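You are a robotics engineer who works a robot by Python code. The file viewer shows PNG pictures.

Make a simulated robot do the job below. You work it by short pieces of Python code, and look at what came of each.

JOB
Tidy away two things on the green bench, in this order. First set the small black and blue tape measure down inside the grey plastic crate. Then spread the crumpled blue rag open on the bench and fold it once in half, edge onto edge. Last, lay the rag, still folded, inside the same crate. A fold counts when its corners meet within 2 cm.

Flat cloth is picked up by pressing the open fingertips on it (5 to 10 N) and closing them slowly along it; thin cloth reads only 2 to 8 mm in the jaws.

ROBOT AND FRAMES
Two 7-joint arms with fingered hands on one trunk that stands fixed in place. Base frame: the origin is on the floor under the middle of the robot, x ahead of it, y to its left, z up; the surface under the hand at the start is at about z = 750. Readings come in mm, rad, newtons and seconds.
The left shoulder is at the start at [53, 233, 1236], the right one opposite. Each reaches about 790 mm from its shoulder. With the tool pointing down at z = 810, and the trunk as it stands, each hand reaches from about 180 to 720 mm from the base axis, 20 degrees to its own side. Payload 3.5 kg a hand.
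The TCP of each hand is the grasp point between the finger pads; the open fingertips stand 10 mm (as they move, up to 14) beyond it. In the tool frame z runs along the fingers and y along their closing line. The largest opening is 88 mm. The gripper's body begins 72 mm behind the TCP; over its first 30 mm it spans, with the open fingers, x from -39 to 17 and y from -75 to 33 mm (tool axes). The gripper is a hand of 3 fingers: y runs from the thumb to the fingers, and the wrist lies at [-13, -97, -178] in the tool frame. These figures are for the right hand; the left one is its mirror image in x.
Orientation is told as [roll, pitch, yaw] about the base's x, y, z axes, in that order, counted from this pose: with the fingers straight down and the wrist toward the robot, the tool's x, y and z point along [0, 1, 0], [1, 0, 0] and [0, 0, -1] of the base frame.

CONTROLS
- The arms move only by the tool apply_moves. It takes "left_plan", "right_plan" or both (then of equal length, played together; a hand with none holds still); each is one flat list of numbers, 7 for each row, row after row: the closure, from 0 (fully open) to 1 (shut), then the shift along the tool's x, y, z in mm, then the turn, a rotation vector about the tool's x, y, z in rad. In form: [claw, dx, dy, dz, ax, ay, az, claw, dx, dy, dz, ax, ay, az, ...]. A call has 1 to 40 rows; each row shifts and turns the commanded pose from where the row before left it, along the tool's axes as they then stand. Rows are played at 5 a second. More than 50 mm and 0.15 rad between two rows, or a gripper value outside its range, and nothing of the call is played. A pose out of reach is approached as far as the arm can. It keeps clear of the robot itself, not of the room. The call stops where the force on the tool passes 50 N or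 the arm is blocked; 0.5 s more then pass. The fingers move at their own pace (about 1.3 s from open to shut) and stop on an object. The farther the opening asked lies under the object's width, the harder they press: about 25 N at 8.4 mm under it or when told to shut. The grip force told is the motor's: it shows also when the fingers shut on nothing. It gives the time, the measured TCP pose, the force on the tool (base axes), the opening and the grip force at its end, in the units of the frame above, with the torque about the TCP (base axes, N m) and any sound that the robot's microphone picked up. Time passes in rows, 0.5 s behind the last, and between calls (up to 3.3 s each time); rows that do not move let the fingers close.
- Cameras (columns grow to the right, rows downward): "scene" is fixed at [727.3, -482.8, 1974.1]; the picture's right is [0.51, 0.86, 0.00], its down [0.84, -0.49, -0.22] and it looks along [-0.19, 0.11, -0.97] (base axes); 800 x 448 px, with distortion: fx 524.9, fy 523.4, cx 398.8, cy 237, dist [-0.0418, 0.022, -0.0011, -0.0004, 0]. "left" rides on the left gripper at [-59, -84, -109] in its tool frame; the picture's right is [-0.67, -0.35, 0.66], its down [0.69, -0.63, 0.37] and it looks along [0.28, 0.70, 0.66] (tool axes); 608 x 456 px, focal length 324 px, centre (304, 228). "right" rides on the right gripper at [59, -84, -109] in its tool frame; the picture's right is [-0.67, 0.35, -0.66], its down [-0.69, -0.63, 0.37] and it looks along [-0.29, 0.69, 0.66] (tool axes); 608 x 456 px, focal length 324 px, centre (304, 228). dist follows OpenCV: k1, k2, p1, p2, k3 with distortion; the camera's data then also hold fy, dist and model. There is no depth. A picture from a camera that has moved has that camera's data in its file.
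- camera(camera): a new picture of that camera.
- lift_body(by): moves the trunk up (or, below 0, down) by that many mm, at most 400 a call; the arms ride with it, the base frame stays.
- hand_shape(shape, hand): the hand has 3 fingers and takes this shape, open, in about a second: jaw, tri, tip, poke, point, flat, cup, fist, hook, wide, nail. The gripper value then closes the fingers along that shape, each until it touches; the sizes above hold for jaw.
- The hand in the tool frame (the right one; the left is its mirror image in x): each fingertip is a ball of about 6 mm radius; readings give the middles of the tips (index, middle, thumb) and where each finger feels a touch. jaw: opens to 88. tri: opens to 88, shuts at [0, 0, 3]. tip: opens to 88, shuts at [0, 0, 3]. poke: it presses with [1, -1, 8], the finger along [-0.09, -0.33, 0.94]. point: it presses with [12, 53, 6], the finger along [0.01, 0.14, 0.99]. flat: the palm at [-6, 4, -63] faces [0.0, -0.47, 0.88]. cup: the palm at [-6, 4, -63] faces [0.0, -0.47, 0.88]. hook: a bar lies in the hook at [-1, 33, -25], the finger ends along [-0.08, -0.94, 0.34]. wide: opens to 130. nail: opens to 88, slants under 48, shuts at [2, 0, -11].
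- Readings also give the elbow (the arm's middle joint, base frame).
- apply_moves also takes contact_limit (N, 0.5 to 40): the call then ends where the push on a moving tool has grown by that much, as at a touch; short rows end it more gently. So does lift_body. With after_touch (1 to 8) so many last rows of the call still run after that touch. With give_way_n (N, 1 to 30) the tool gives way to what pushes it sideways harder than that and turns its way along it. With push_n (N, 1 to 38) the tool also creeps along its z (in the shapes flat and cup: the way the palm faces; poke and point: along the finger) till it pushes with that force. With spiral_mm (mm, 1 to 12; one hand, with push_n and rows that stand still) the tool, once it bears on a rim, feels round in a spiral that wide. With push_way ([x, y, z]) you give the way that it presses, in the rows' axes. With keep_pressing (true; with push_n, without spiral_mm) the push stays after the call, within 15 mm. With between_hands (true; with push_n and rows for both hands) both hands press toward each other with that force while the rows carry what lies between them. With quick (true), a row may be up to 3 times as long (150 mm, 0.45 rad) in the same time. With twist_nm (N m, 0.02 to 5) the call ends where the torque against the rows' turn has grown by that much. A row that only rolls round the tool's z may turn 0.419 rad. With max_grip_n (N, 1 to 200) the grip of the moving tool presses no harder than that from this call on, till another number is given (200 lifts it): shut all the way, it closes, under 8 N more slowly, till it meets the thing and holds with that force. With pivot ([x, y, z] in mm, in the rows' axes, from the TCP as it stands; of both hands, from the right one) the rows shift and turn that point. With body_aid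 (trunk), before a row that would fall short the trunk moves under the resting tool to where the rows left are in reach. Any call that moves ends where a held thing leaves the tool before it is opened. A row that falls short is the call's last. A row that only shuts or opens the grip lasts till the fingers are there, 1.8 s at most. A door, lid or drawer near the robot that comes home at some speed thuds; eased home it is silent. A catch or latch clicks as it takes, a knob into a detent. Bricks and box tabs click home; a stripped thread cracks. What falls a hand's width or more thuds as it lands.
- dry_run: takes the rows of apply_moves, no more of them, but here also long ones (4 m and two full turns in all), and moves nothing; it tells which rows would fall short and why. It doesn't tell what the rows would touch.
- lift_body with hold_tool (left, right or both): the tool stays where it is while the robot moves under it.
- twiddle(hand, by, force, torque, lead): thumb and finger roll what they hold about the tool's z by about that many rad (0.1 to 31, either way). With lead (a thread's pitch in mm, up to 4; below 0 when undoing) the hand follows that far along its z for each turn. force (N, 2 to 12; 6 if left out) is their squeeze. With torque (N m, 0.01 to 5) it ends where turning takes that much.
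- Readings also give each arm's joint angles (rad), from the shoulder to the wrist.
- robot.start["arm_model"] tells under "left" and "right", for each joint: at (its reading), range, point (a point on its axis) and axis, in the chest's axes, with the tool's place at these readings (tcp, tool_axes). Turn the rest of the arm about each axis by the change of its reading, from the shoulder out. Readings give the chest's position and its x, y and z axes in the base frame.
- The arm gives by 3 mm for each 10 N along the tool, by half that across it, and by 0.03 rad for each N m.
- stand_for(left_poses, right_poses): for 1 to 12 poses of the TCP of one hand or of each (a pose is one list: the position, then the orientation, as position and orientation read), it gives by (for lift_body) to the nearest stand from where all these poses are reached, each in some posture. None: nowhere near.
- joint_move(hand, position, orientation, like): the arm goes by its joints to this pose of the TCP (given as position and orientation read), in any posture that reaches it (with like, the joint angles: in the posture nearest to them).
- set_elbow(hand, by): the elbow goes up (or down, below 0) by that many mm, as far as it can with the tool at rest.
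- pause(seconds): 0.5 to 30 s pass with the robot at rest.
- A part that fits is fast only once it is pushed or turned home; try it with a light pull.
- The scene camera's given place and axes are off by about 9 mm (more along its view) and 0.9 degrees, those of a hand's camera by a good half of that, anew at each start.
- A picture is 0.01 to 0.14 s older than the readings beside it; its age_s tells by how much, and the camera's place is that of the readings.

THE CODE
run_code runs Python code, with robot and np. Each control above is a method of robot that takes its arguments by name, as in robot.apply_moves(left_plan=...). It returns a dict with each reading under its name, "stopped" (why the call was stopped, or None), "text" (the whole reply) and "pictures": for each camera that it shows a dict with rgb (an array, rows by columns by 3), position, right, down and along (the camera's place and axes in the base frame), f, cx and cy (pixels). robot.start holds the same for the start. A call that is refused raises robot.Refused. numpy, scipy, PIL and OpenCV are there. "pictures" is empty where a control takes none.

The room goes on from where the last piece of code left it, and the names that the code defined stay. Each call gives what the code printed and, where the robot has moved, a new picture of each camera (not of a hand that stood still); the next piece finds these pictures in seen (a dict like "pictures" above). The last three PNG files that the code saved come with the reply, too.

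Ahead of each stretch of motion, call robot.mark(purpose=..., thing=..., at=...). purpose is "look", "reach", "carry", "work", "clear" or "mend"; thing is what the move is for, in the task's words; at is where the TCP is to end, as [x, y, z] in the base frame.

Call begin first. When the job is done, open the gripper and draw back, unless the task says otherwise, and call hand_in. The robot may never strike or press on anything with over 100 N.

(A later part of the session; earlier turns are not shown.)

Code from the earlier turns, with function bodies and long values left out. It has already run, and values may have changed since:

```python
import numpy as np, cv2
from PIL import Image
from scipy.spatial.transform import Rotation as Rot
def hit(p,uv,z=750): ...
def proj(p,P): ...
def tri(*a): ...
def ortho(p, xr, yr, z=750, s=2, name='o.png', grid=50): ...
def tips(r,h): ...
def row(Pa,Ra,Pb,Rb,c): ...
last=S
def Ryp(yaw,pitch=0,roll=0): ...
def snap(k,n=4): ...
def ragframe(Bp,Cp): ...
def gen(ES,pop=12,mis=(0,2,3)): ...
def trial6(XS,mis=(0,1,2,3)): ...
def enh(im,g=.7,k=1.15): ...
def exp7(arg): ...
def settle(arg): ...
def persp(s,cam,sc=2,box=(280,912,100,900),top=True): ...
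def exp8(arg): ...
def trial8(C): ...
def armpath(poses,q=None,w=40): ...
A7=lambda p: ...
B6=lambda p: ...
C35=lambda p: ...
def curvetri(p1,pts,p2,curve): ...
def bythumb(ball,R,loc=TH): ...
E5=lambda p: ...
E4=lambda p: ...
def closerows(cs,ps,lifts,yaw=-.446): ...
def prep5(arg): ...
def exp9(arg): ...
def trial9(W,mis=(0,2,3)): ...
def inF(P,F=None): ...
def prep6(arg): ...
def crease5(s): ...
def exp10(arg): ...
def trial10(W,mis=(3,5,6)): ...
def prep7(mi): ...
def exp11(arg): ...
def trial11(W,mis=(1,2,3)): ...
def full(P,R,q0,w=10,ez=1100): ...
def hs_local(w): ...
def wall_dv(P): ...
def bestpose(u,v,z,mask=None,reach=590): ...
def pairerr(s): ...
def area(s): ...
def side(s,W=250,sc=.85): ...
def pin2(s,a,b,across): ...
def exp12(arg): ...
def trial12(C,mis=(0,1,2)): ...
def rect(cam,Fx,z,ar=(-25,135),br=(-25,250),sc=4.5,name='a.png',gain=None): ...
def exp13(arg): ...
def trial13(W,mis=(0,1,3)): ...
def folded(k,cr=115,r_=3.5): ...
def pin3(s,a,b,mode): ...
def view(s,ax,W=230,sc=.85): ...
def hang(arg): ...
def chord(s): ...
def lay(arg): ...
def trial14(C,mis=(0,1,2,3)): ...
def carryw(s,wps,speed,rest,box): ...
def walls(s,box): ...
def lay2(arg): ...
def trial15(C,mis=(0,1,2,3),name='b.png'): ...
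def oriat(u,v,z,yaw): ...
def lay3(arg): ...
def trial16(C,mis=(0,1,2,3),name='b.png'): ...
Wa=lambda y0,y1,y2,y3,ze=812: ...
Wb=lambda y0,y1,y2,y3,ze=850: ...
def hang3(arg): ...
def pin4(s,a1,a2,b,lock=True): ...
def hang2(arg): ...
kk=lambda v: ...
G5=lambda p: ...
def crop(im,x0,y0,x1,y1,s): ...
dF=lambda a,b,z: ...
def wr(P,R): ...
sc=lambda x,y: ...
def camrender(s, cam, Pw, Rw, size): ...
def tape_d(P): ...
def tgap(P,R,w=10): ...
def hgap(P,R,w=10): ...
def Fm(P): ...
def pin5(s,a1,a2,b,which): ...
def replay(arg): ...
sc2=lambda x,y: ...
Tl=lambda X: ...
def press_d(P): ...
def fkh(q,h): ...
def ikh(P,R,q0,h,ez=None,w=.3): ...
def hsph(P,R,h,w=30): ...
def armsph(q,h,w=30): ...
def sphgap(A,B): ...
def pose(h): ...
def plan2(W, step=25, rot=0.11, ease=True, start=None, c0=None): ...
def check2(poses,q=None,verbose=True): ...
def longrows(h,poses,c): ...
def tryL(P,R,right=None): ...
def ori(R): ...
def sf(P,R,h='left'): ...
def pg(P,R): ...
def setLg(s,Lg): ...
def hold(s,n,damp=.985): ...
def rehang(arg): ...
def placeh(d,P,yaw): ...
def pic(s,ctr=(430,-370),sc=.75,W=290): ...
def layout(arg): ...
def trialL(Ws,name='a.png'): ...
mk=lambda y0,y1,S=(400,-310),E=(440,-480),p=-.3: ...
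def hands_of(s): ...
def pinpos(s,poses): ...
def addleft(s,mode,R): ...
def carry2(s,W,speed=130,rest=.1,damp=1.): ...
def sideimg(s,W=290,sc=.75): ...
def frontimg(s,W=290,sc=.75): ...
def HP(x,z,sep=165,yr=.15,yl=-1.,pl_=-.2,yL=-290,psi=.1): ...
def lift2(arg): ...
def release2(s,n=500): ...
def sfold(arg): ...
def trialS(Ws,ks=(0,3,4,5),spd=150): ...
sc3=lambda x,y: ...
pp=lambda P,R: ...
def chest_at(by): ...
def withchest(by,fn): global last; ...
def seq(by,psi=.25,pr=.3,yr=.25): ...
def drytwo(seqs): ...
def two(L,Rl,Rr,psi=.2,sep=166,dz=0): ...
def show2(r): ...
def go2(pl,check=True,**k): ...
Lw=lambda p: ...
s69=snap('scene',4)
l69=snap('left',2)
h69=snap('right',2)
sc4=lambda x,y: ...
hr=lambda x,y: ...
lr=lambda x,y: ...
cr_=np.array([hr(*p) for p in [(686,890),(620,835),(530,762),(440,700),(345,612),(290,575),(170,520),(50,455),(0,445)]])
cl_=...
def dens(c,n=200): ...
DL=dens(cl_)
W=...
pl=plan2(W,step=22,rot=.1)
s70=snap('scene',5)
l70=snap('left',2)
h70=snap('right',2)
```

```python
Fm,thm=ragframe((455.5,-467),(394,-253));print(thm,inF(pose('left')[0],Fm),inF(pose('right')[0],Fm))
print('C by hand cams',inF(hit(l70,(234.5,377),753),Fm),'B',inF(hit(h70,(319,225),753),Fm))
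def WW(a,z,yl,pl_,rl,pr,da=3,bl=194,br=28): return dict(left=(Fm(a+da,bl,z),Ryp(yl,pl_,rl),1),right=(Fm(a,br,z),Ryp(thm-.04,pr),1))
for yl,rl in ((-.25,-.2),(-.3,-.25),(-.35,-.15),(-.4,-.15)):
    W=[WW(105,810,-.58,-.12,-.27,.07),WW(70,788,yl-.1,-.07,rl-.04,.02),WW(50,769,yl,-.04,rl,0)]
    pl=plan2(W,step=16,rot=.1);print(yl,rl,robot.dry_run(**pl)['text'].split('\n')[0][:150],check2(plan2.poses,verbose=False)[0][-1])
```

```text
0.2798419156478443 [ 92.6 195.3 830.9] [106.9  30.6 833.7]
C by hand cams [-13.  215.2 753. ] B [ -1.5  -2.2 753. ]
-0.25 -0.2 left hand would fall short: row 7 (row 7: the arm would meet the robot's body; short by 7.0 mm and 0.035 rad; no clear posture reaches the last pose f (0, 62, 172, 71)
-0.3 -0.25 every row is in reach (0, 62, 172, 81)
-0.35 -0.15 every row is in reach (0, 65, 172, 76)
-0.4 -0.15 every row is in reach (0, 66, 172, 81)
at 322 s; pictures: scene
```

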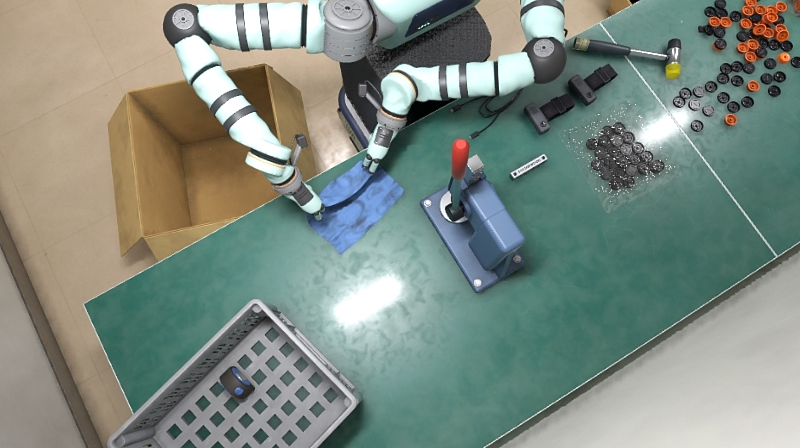

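```python
print([inF(hit(l70,(370,402),z),Fm) for z in (755,770)],[inF(hit(l70,(234.5,377),z),Fm) for z in (760,766)])
W=[WW(78,808,-.52,-.1,-.22,.06,da=-4),WW(61,788,-.41,-.06,-.17,.02,da=0),WW(50,770,-.35,-.04,-.15,0,da=2)]
pl=plan2(W,step=14,rot=.1);check2(plan2.poses)
robot.mark(purpose='work',thing='blue rag',at=[float(x) for x in W[-1]['right'][0]])
r=go2(pl);print(inF(pose('left')[0],Fm),inF(pose('right')[0],Fm))
s71=snap('scene',5);l71=snap('left',2);h71=snap('right',2)
rect(s71,Fm,755,name='a.png')
Image.fromarray(np.hstack([enh(l71['rgb']),enh(h71['rgb'])])).resize((1824,684),Image.BICUBIC).save('b.png')
```

```text
[array([ 94.1, 221.6, 755. ]), array([100.4, 225.1, 770. ])] [array([ -6., 217., 760.]), array([ -0. , 218.6, 766. ])]
ik,Lpress,Robst,LR [(0, 120, 188, 72), (0, 112, 185, 71), (0, 103, 182, 72), (0, 94, 178, 74), (0, 85, 176, 78), (0, 76, 174, 83), (0, 68, 173, 79), (0, 64, 172, 76)] 
 elbows {'left': [351.0, 39.0, 1026.0], 'right': [66.0, -527.0, 1097.0]} {'left': [1.97, -0.21, -1.57, 1.38, 1.28, -1.5, 2.35], 'right': [2.08, 2.22, -2.38, 2.13, 1.53, -0.45, 0.19]}
t 324.7 stopped None
  left P [353.0, -295.9, 770.5] o [-0.15, -0.043, -0.347] F [0.1, -0.5, 0.0] w 8.2 g 14.5 elbow [345.8, 52.3, 950.3] q [1.66, -0.23, -1.35, 1.39, 1.1, -1.78, 2.23]
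  right P [400.3, -452.4, 769.5] o [0.003, 0.004, 0.243] F [-0.6, -0.4, -0.4] w 5.5 g 14.0 elbow [75.4, -525.5, 1117.2] q [1.82, 2.18, -2.16, 2.16, 1.53, -0.36, 0.21]
[ 51.3 192.8 770.5] [ 49.   29.3 769.5]
at 325 s; pictures: scene, right, left, a.png, b.png
```

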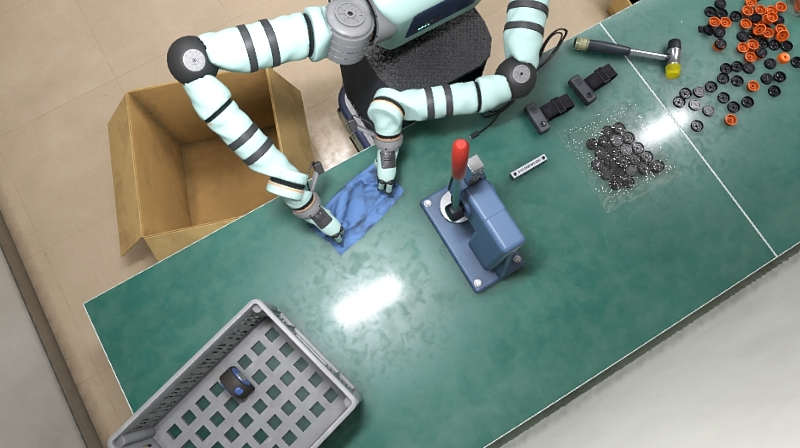

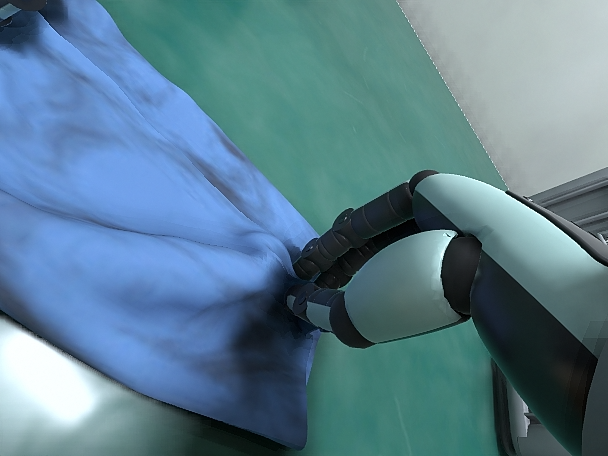

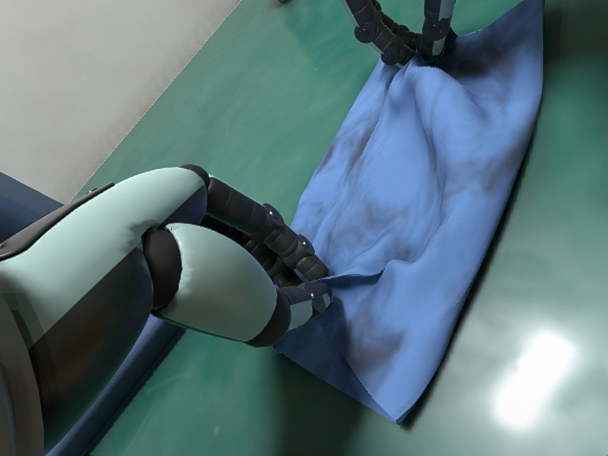

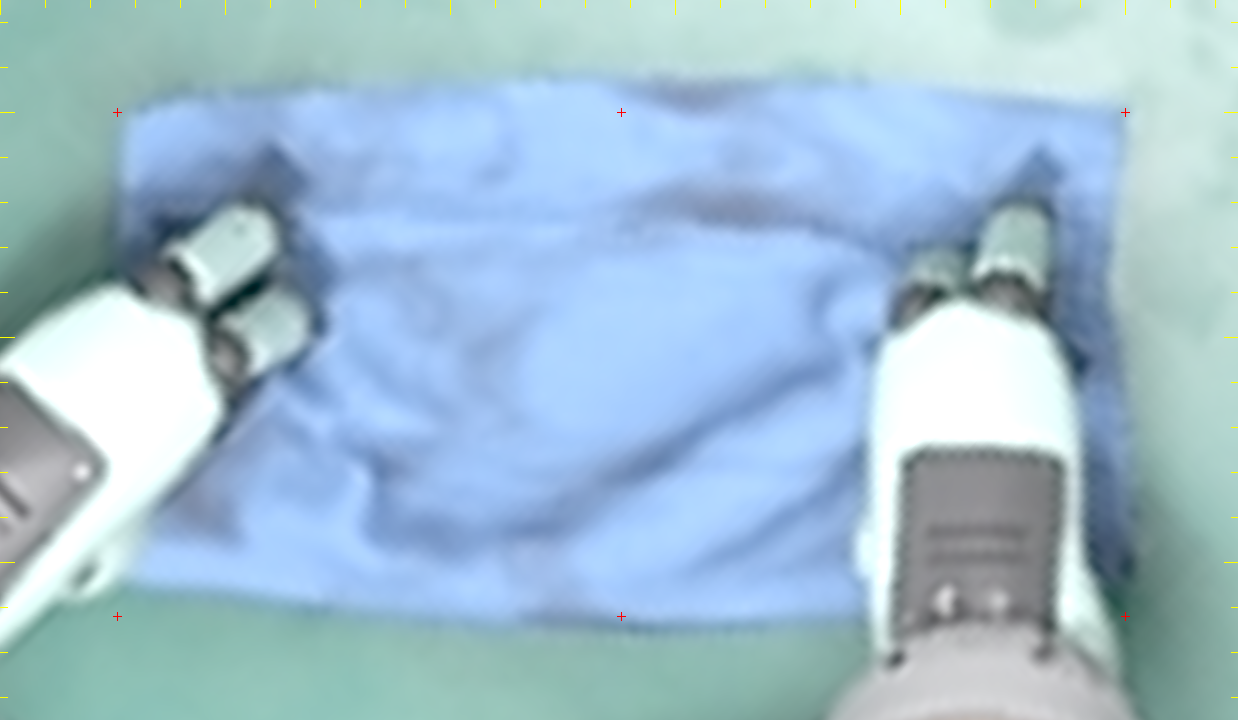

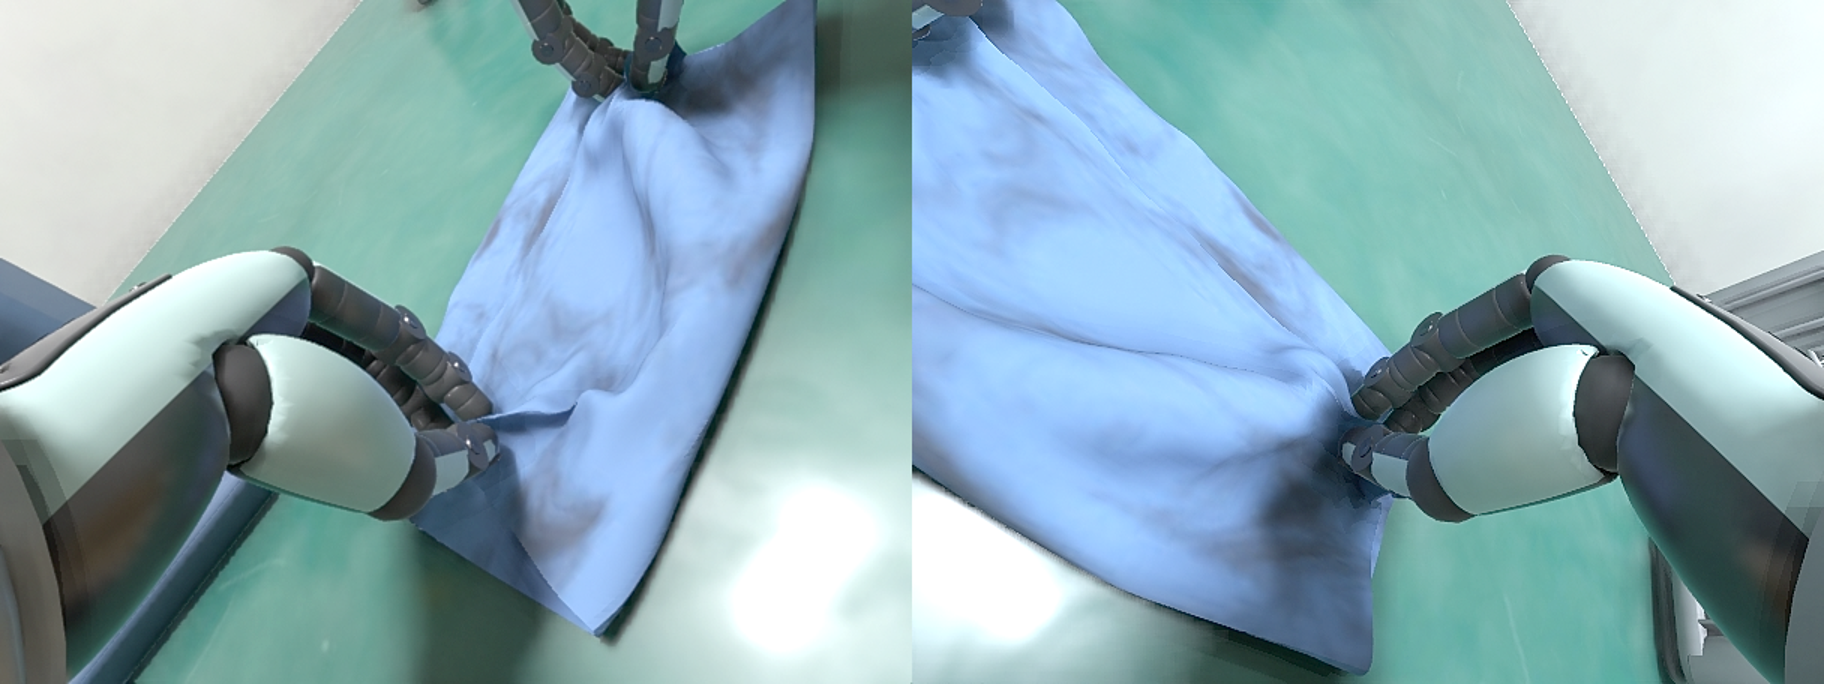

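```python
(PL,RL),(PR,RR)=pose('left'),pose('right');dM=lambda a,b,z:Fm(a,b,z)-Fm(0,0,0)
RLo=Ryp(-.35,-.06,-.15);RRo=Ryp(thm-.04,-.05)
seq_=[(0,-4.5,0),(9,-5,.5),(18,-5,.8),(27,-5,1),(36,-5,1),(42,-5,1),(42,0,1),(42,12,1),(42,30,1),(42,42,1)]
rowsL=[];rowsR=[];a_=(PL,RL);b_=(PR,RR);po={'left':[],'right':[]}
for w,dz,f in seq_:
    dt_=(6.7+w/2-4) if w else 0;df_=max(6.7+w/2-8.5,0)
    nl=(PL+dM(-.81*dt_,.59*df_,dz-.5),RL@Rot.from_rotvec(f*Rot.from_matrix(RL.T@RLo).as_rotvec()).as_matrix());nr=(PR+dM(-dt_,0,dz+.5),RR@Rot.from_rotvec(f*Rot.from_matrix(RR.T@RRo).as_rotvec()).as_matrix())
    rowsL+=row(*a_,*nl,1-w/88);rowsR+=row(*b_,*nr,1-w/130);a_,b_=nl,nr;po['left'].append(nl);po['right'].append(nr)
pl=dict(left_plan=[float(x) for x in rowsL],right_plan=[float(x) for x in rowsR]);check2(po)
robot.mark(purpose='clear',thing='blue rag',at=[float(x) for x in b_[0]])
r=go2(pl);print(inF(pose('left')[0],Fm),inF(pose('right')[0],Fm))
s72=snap('scene',6);l72=snap('left',3);h72=snap('right',3)
rect(s72,Fm,755,name='a.png')
Image.fromarray(np.hstack([enh(l72['rgb']),enh(h72['rgb'])])).resize((1824,684),Image.BICUBIC).save('b.png')
```

```text
ik,Lpress,Robst,LR [(0, 64, 172, 74), (0, 58, 171, 76), (0, 54, 171, 79), (0, 49, 170, 82), (0, 45, 169, 84), (0, 42, 168, 86), (0, 43, 168, 86), (0, 46, 168, 86), (0, 51, 168, 86), (0, 55, 168, 83)] 
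 elbows {'left': [364.0, 69.0, 967.0], 'right': [70.0, -524.0, 1114.0]} {'left': [1.71, -0.16, -1.28, 1.49, 1.18, -1.86, 2.23], 'right': [1.89, 2.21, -2.08, 2.16, 1.65, -0.47, 0.19]}
t 327.0 stopped None
  left P [368.5, -277.5, 811.0] o [-0.154, -0.057, -0.346] F [0.5, 1.4, 0.0] w 40.1 g 0.0 elbow [370.6, 65.8, 1030.3] q [1.93, -0.1, -1.43, 1.51, 1.29, -1.66, 2.33]
  right P [423.3, -445.0, 810.7] o [-0.003, -0.045, 0.243] F [0.4, 0.2, 0.3] w 40.7 g 0.1 elbow [70.0, -522.1, 1115.5] q [1.86, 2.21, -2.05, 2.17, 1.64, -0.48, 0.21]
[ 31.3 206.2 811. ] [ 24.9  30.  810.7]
at 327 s; pictures: scene, right, left, a.png, b.png
```

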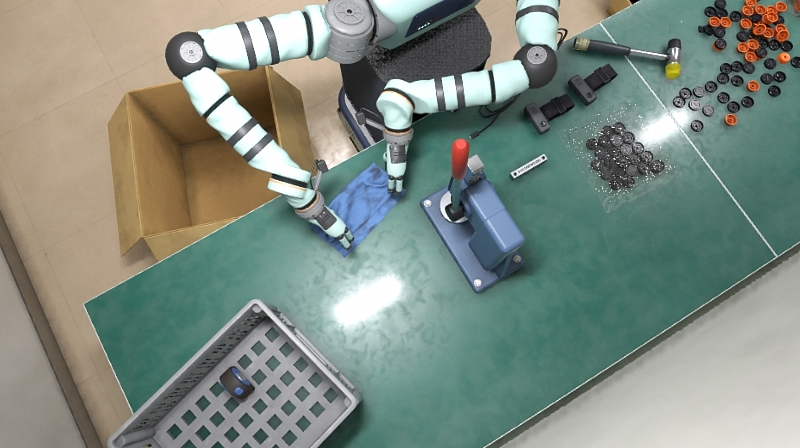

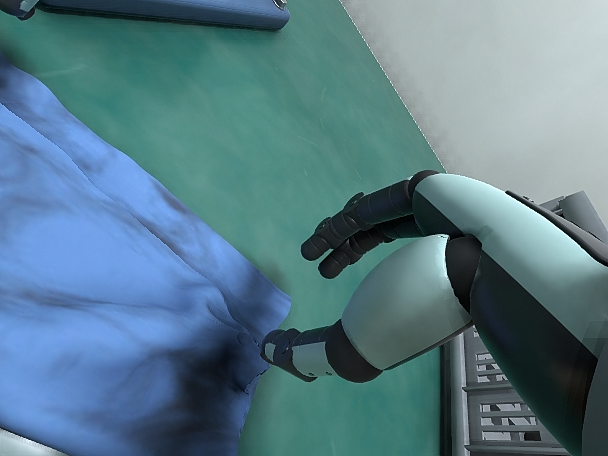

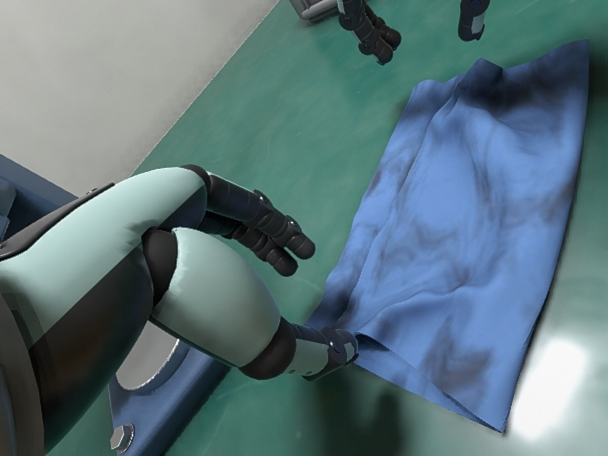

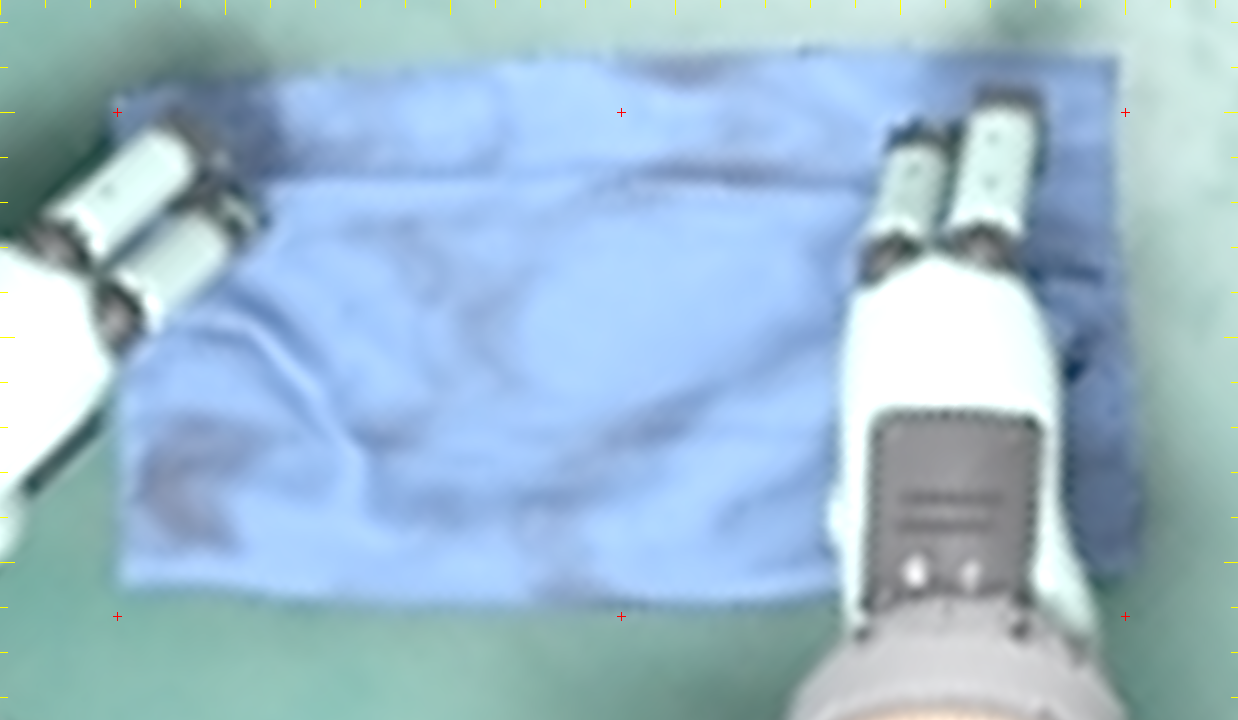

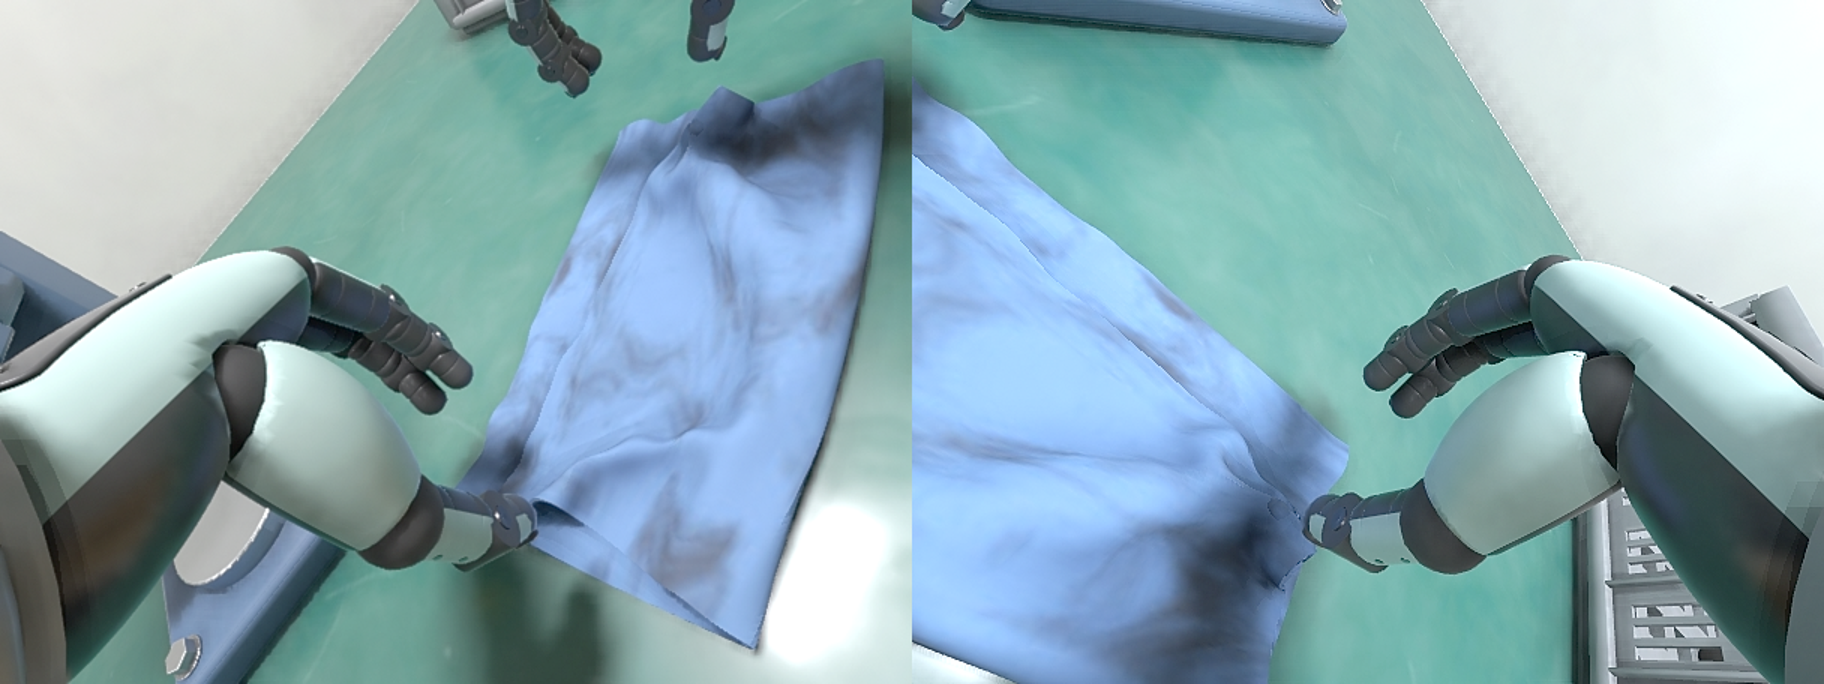

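```python
def big(im,x0,y0,x1,y1,s,g=1.5): 
    c_=np.array(Image.fromarray(im[y0:y1,x0:x1]).resize(((x1-x0)*s,(y1-y0)*s),Image.BICUBIC)).astype(float);return np.clip((c_/255)**.75*255*g,0,255).astype('u1')
Image.fromarray(np.hstack([big(h72['rgb'],170,270,310,430,6,1.7),big(l72['rgb'],390,20,530,180,6)])).save('a.png')
Image.fromarray(big(l72['rgb'],280,250,520,450,6)).save('b.png')
Image.fromarray(np.vstack([rect(h72,Fm,757,name=None),rect(l72,Fm,757,name=None)])).save('c.png')
```

```text
at 327 s; pictures: a.png, b.png, c.png
```

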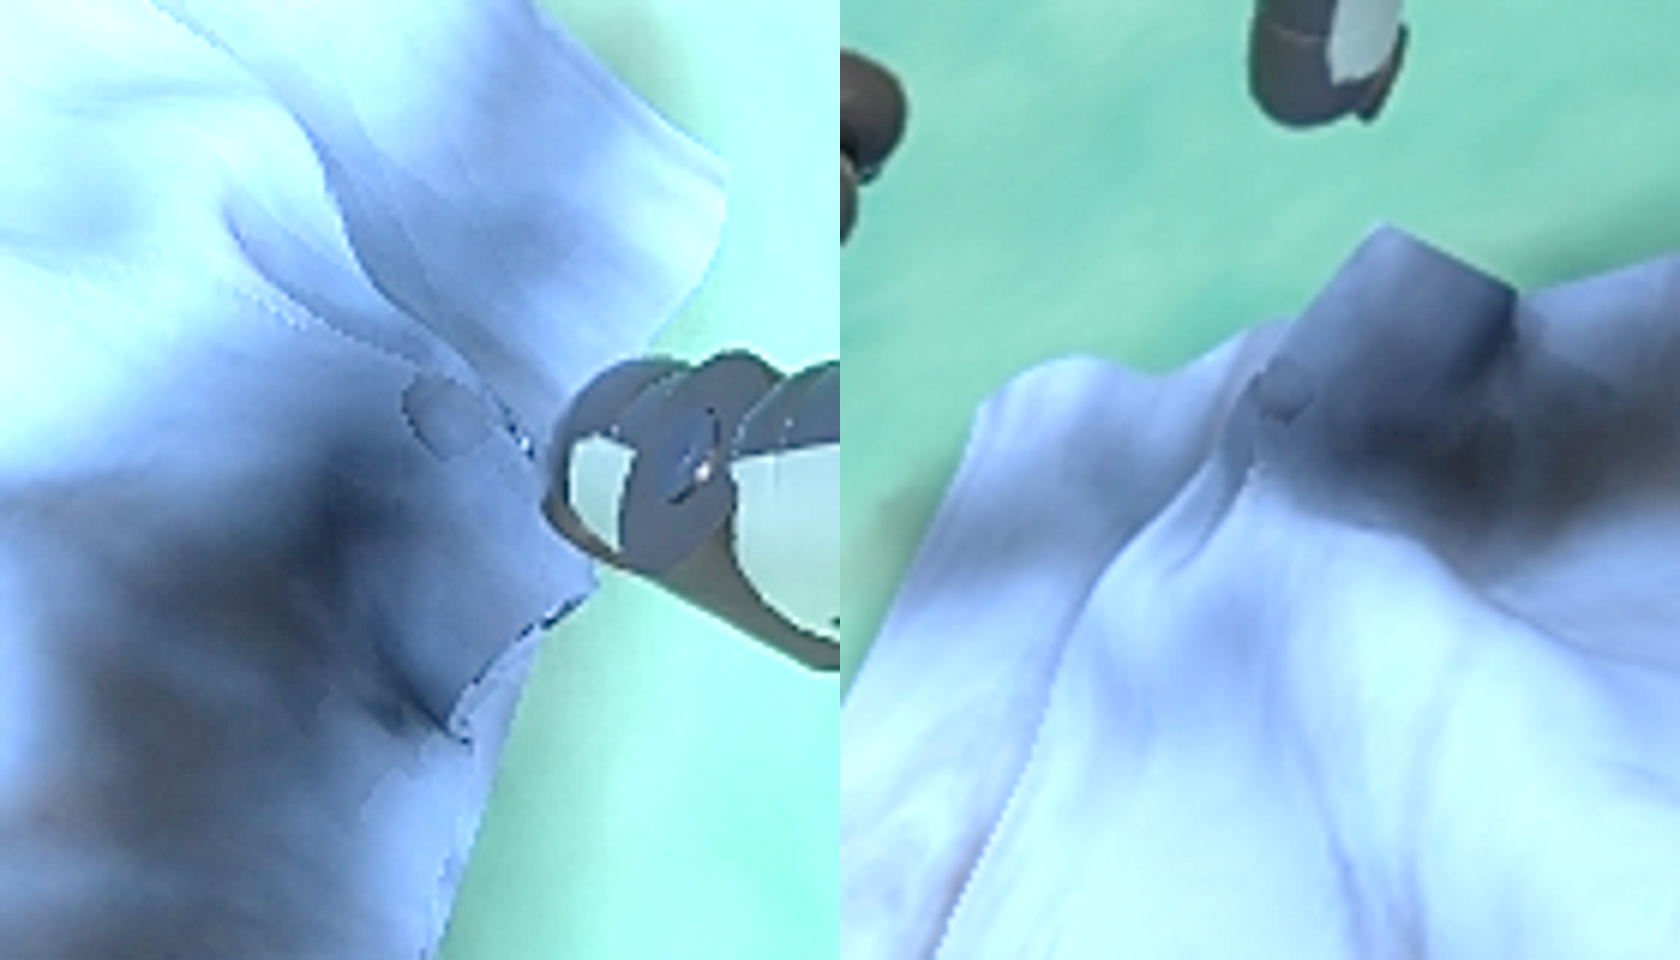

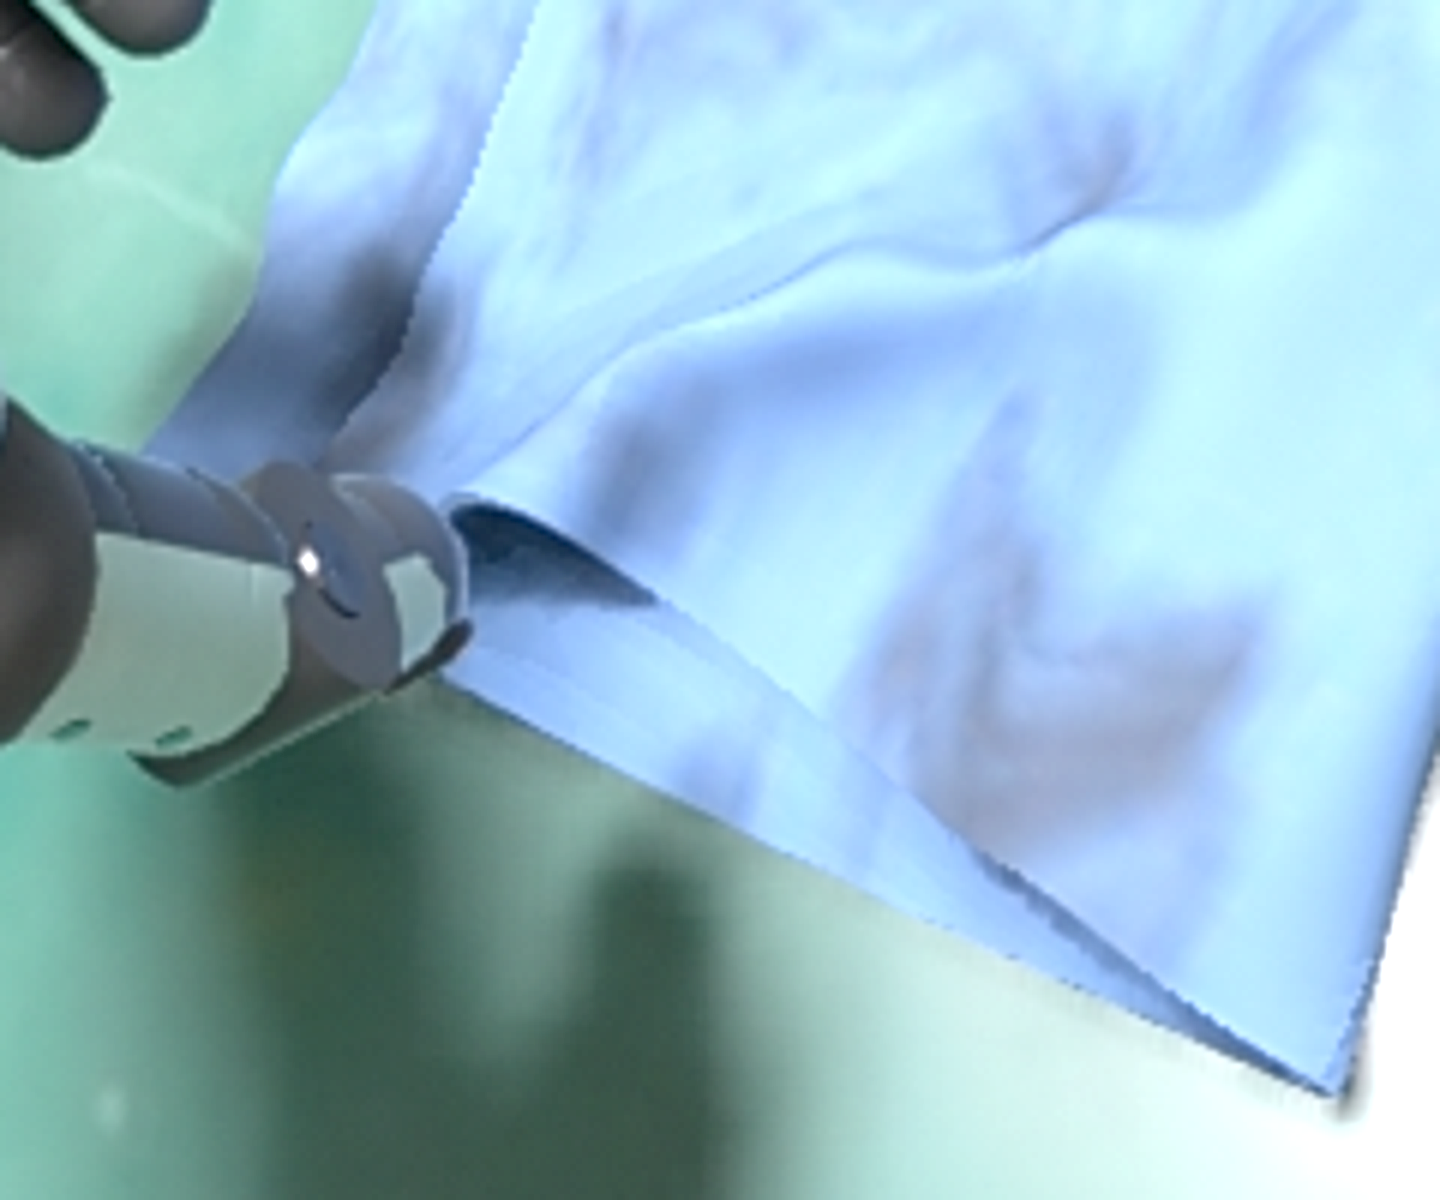

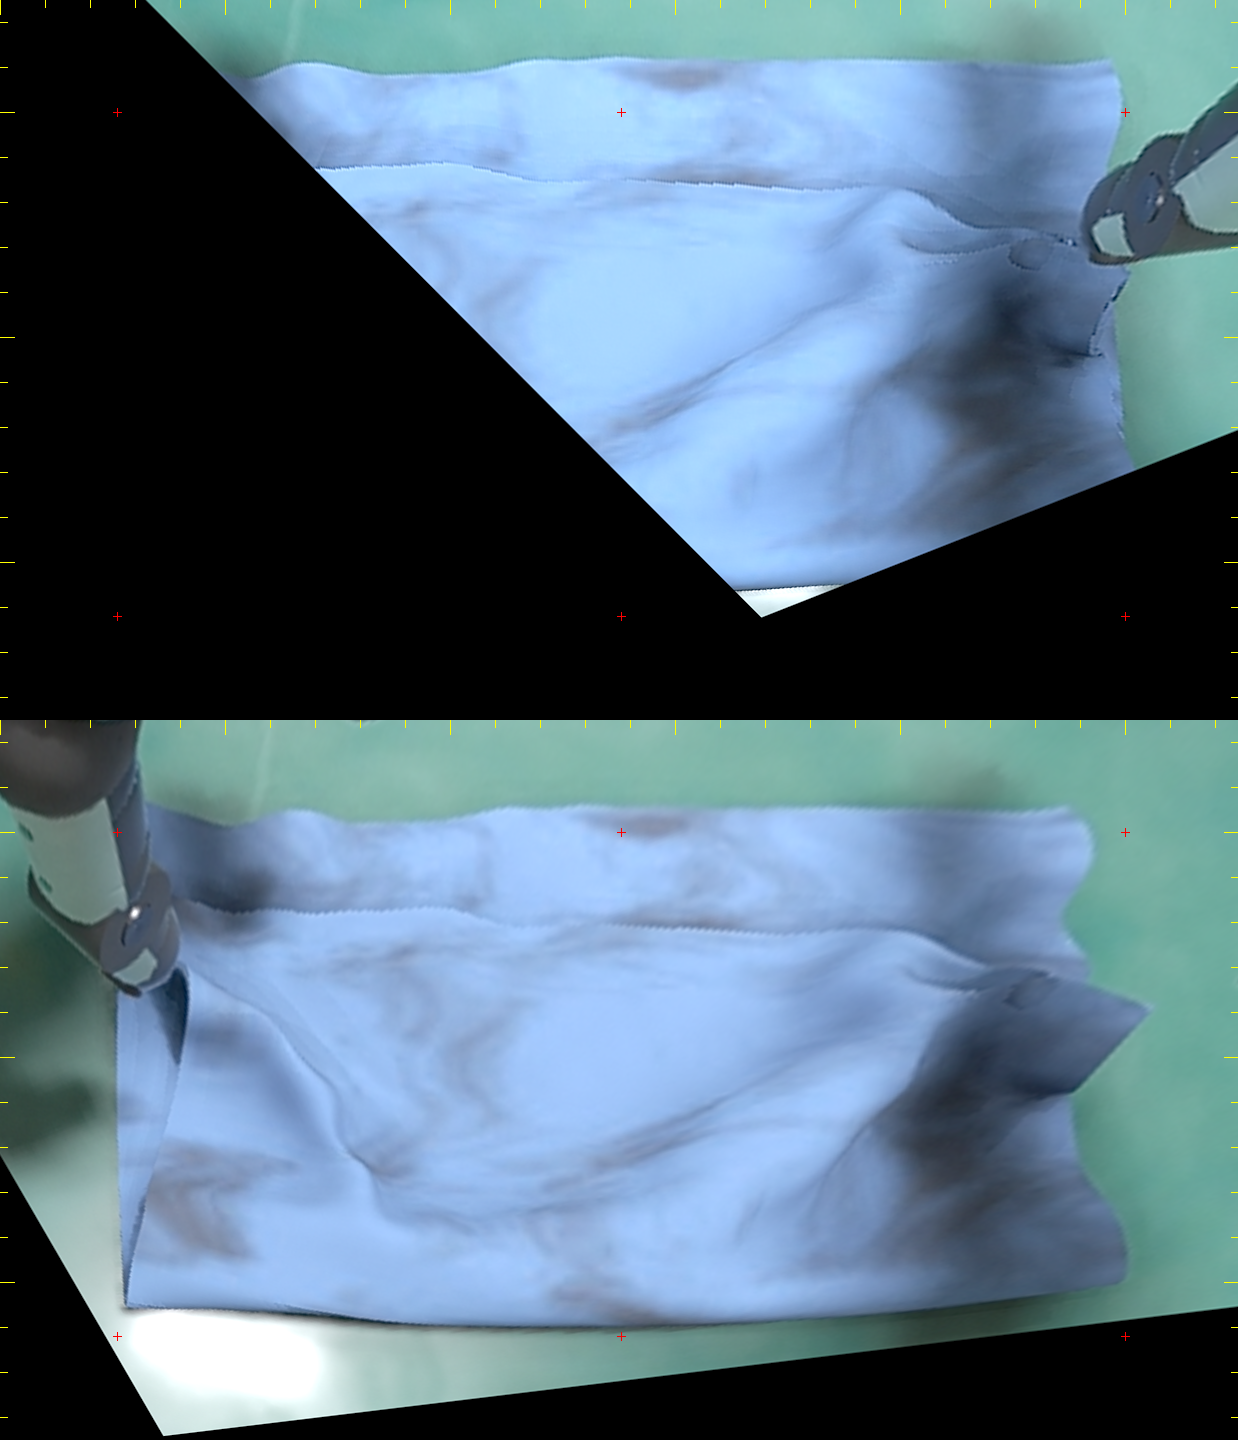

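```python
prs=[('B',(290.5,300),(413.5,87)),('apex',(268.3,367.5),(480.8,58)),('rear',(244.7,390.3),(503,68.7)),('patch',(244.2,339.2),(463.7,85.5))]
for nm,a,b in prs:
    X,e=tri((h72,a),(l72,b));print(nm,inF(X,Fm),e,[inF(hit(h72,a,z),Fm).tolist() for z in (755,765,775)])
sr=lambda x,y,z=755:proj(s72,Fm(-25+y/4.5,250-x/4.5,755))[0]
for nm,a,b in (('B',sr(1118,58),(290.5,300)),('A',sr(1103,273),(263,352)),('rear',sr(1076,372),(244.7,390.3))):
    X,e=tri((s72,a),(h72,b));print(nm,inF(X,Fm),e)
for nm,a,b in (('creaseL',sr(124,582),(502.5,433)),('ridge',sr(245,325),(385,307)),('ridge2',sr(362,462),(462,287)),('B',sr(1118,58),(413.5,87))):
    X,e=tri((s72,a),(l72,b));print(nm,inF(X,Fm),e)
print([inF(hit(l72,(358,333),z),Fm).tolist() for z in (760,770,780)])
for p in (Fm(-3,224,760),Fm(15,215,760)): print(proj(l72,p))
```

```text
B [-17.9  -4.5 743.8] [1.5, 1.5] [[-11.3, 1.6, 755.0], [-3.8, 7.4, 765.0], [3.8, 13.2, 775.0]]
apex [ 41.2   3.3 762.9] [2.1, 2.1] [[35.1, -1.8, 755.0], [39.8, 4.2, 765.0], [44.5, 10.2, 775.0]]
rear [ 53.6   4.8 751.5] [2.1, 2.1] [[52.6, 6.5, 755.0], [56.2, 12.0, 765.0], [59.8, 17.5, 775.0]]
patch [ 33.3  20.8 756.7] [2.0, 2.0] [[30.3, 19.8, 755.0], [35.3, 24.5, 765.0], [40.3, 29.2, 775.0]]
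B [-11.9   1.4 754.4] [0.2, 0.2]
A [ 33.2   6.1 759.5] [2.2, 2.2]
rear [ 55.5  10.4 762.5] [0.3, 0.3]
creaseL [104.8 222.4 753.9] [0.2, 0.2]
ridge [ 45.  192.5 765.2] [0.7, 0.7]
ridge2 [ 76.4 169.  758.8] [0.4, 0.4]
B [-11.4   2.4 748.9] [0.7, 0.7]
[[33.3, 209.1, 760.0], [39.2, 210.0, 770.0], [45.1, 210.8, 780.0]]
[[300.  335.4]]
[[328.3 331.6]]
at 327 s; pictures: none, as the robot has not moved
```

```python
RRo=Ryp(thm-.04,-.04);RLo=Ryp(-.35,-.03,-.14)
W=[dict(left=(Fm(42,202,785),RLo,.66),right=(Fm(43,23,787),RRo,.77)),dict(left=(Fm(43,201,768),RLo,.66),right=(Fm(45,22,766),RRo,.77))]
pl=plan2(W,step=12,rot=.1,c0={'left':.53,'right':.68});check2(plan2.poses)
robot.mark(purpose='mend',thing='blue rag',at=[float(x) for x in W[-1]['right'][0]])
r=go2(pl)
for h in ('left','right'): print(h,[inF(t_,Fm).tolist() for t_ in tips(last,h)])
l73=snap('left',3);h73=snap('right',3)
Image.fromarray(np.hstack([big(l73['rgb'],240,210,420,390,5,1.4),big(h73['rgb'],190,210,370,390,5,1.6)])).save('a.png')
Image.fromarray(np.hstack([enh(l73['rgb']),enh(h73['rgb'])])).resize((1824,684),Image.BICUBIC).save('b.png')
```

```text
ik,Lpress,Robst,LR [(0, 54, 168, 84), (0, 57, 167, 85), (0, 57, 167, 87), (0, 55, 167, 86), (0, 54, 166, 86), (0, 53, 166, 87)] 
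 elbows {'left': [360.0, 52.0, 1000.0], 'right': [82.0, -526.0, 1115.0]} {'left': [1.87, -0.18, -1.5, 1.4, 1.23, -1.6, 2.31], 'right': [1.83, 2.16, -2.21, 2.12, 1.53, -0.27, 0.14]}
t 328.5 stopped None
  left P [358.1, -286.8, 769.2] o [-0.141, -0.031, -0.354] F [0.3, -0.2, 0.3] w 29.1 g 0.0 elbow [357.1, 58.5, 983.0] q [1.79, -0.18, -1.44, 1.42, 1.19, -1.68, 2.28]
  right P [406.0, -459.1, 767.3] o [0.0, -0.043, 0.233] F [0.4, 0.2, -0.4] w 29.8 g 0.0 elbow [76.4, -523.2, 1117.2] q [1.81, 2.17, -2.19, 2.13, 1.5, -0.27, 0.17]
left [[30.1, 183.2, 768.0], [22.2, 194.4, 764.6], [61.5, 212.6, 765.8]]
right [[23.9, 25.8, 764.1], [24.6, 10.3, 764.9], [67.1, 22.4, 764.7]]
at 329 s; pictures: scene, right, left, a.png, b.png
```

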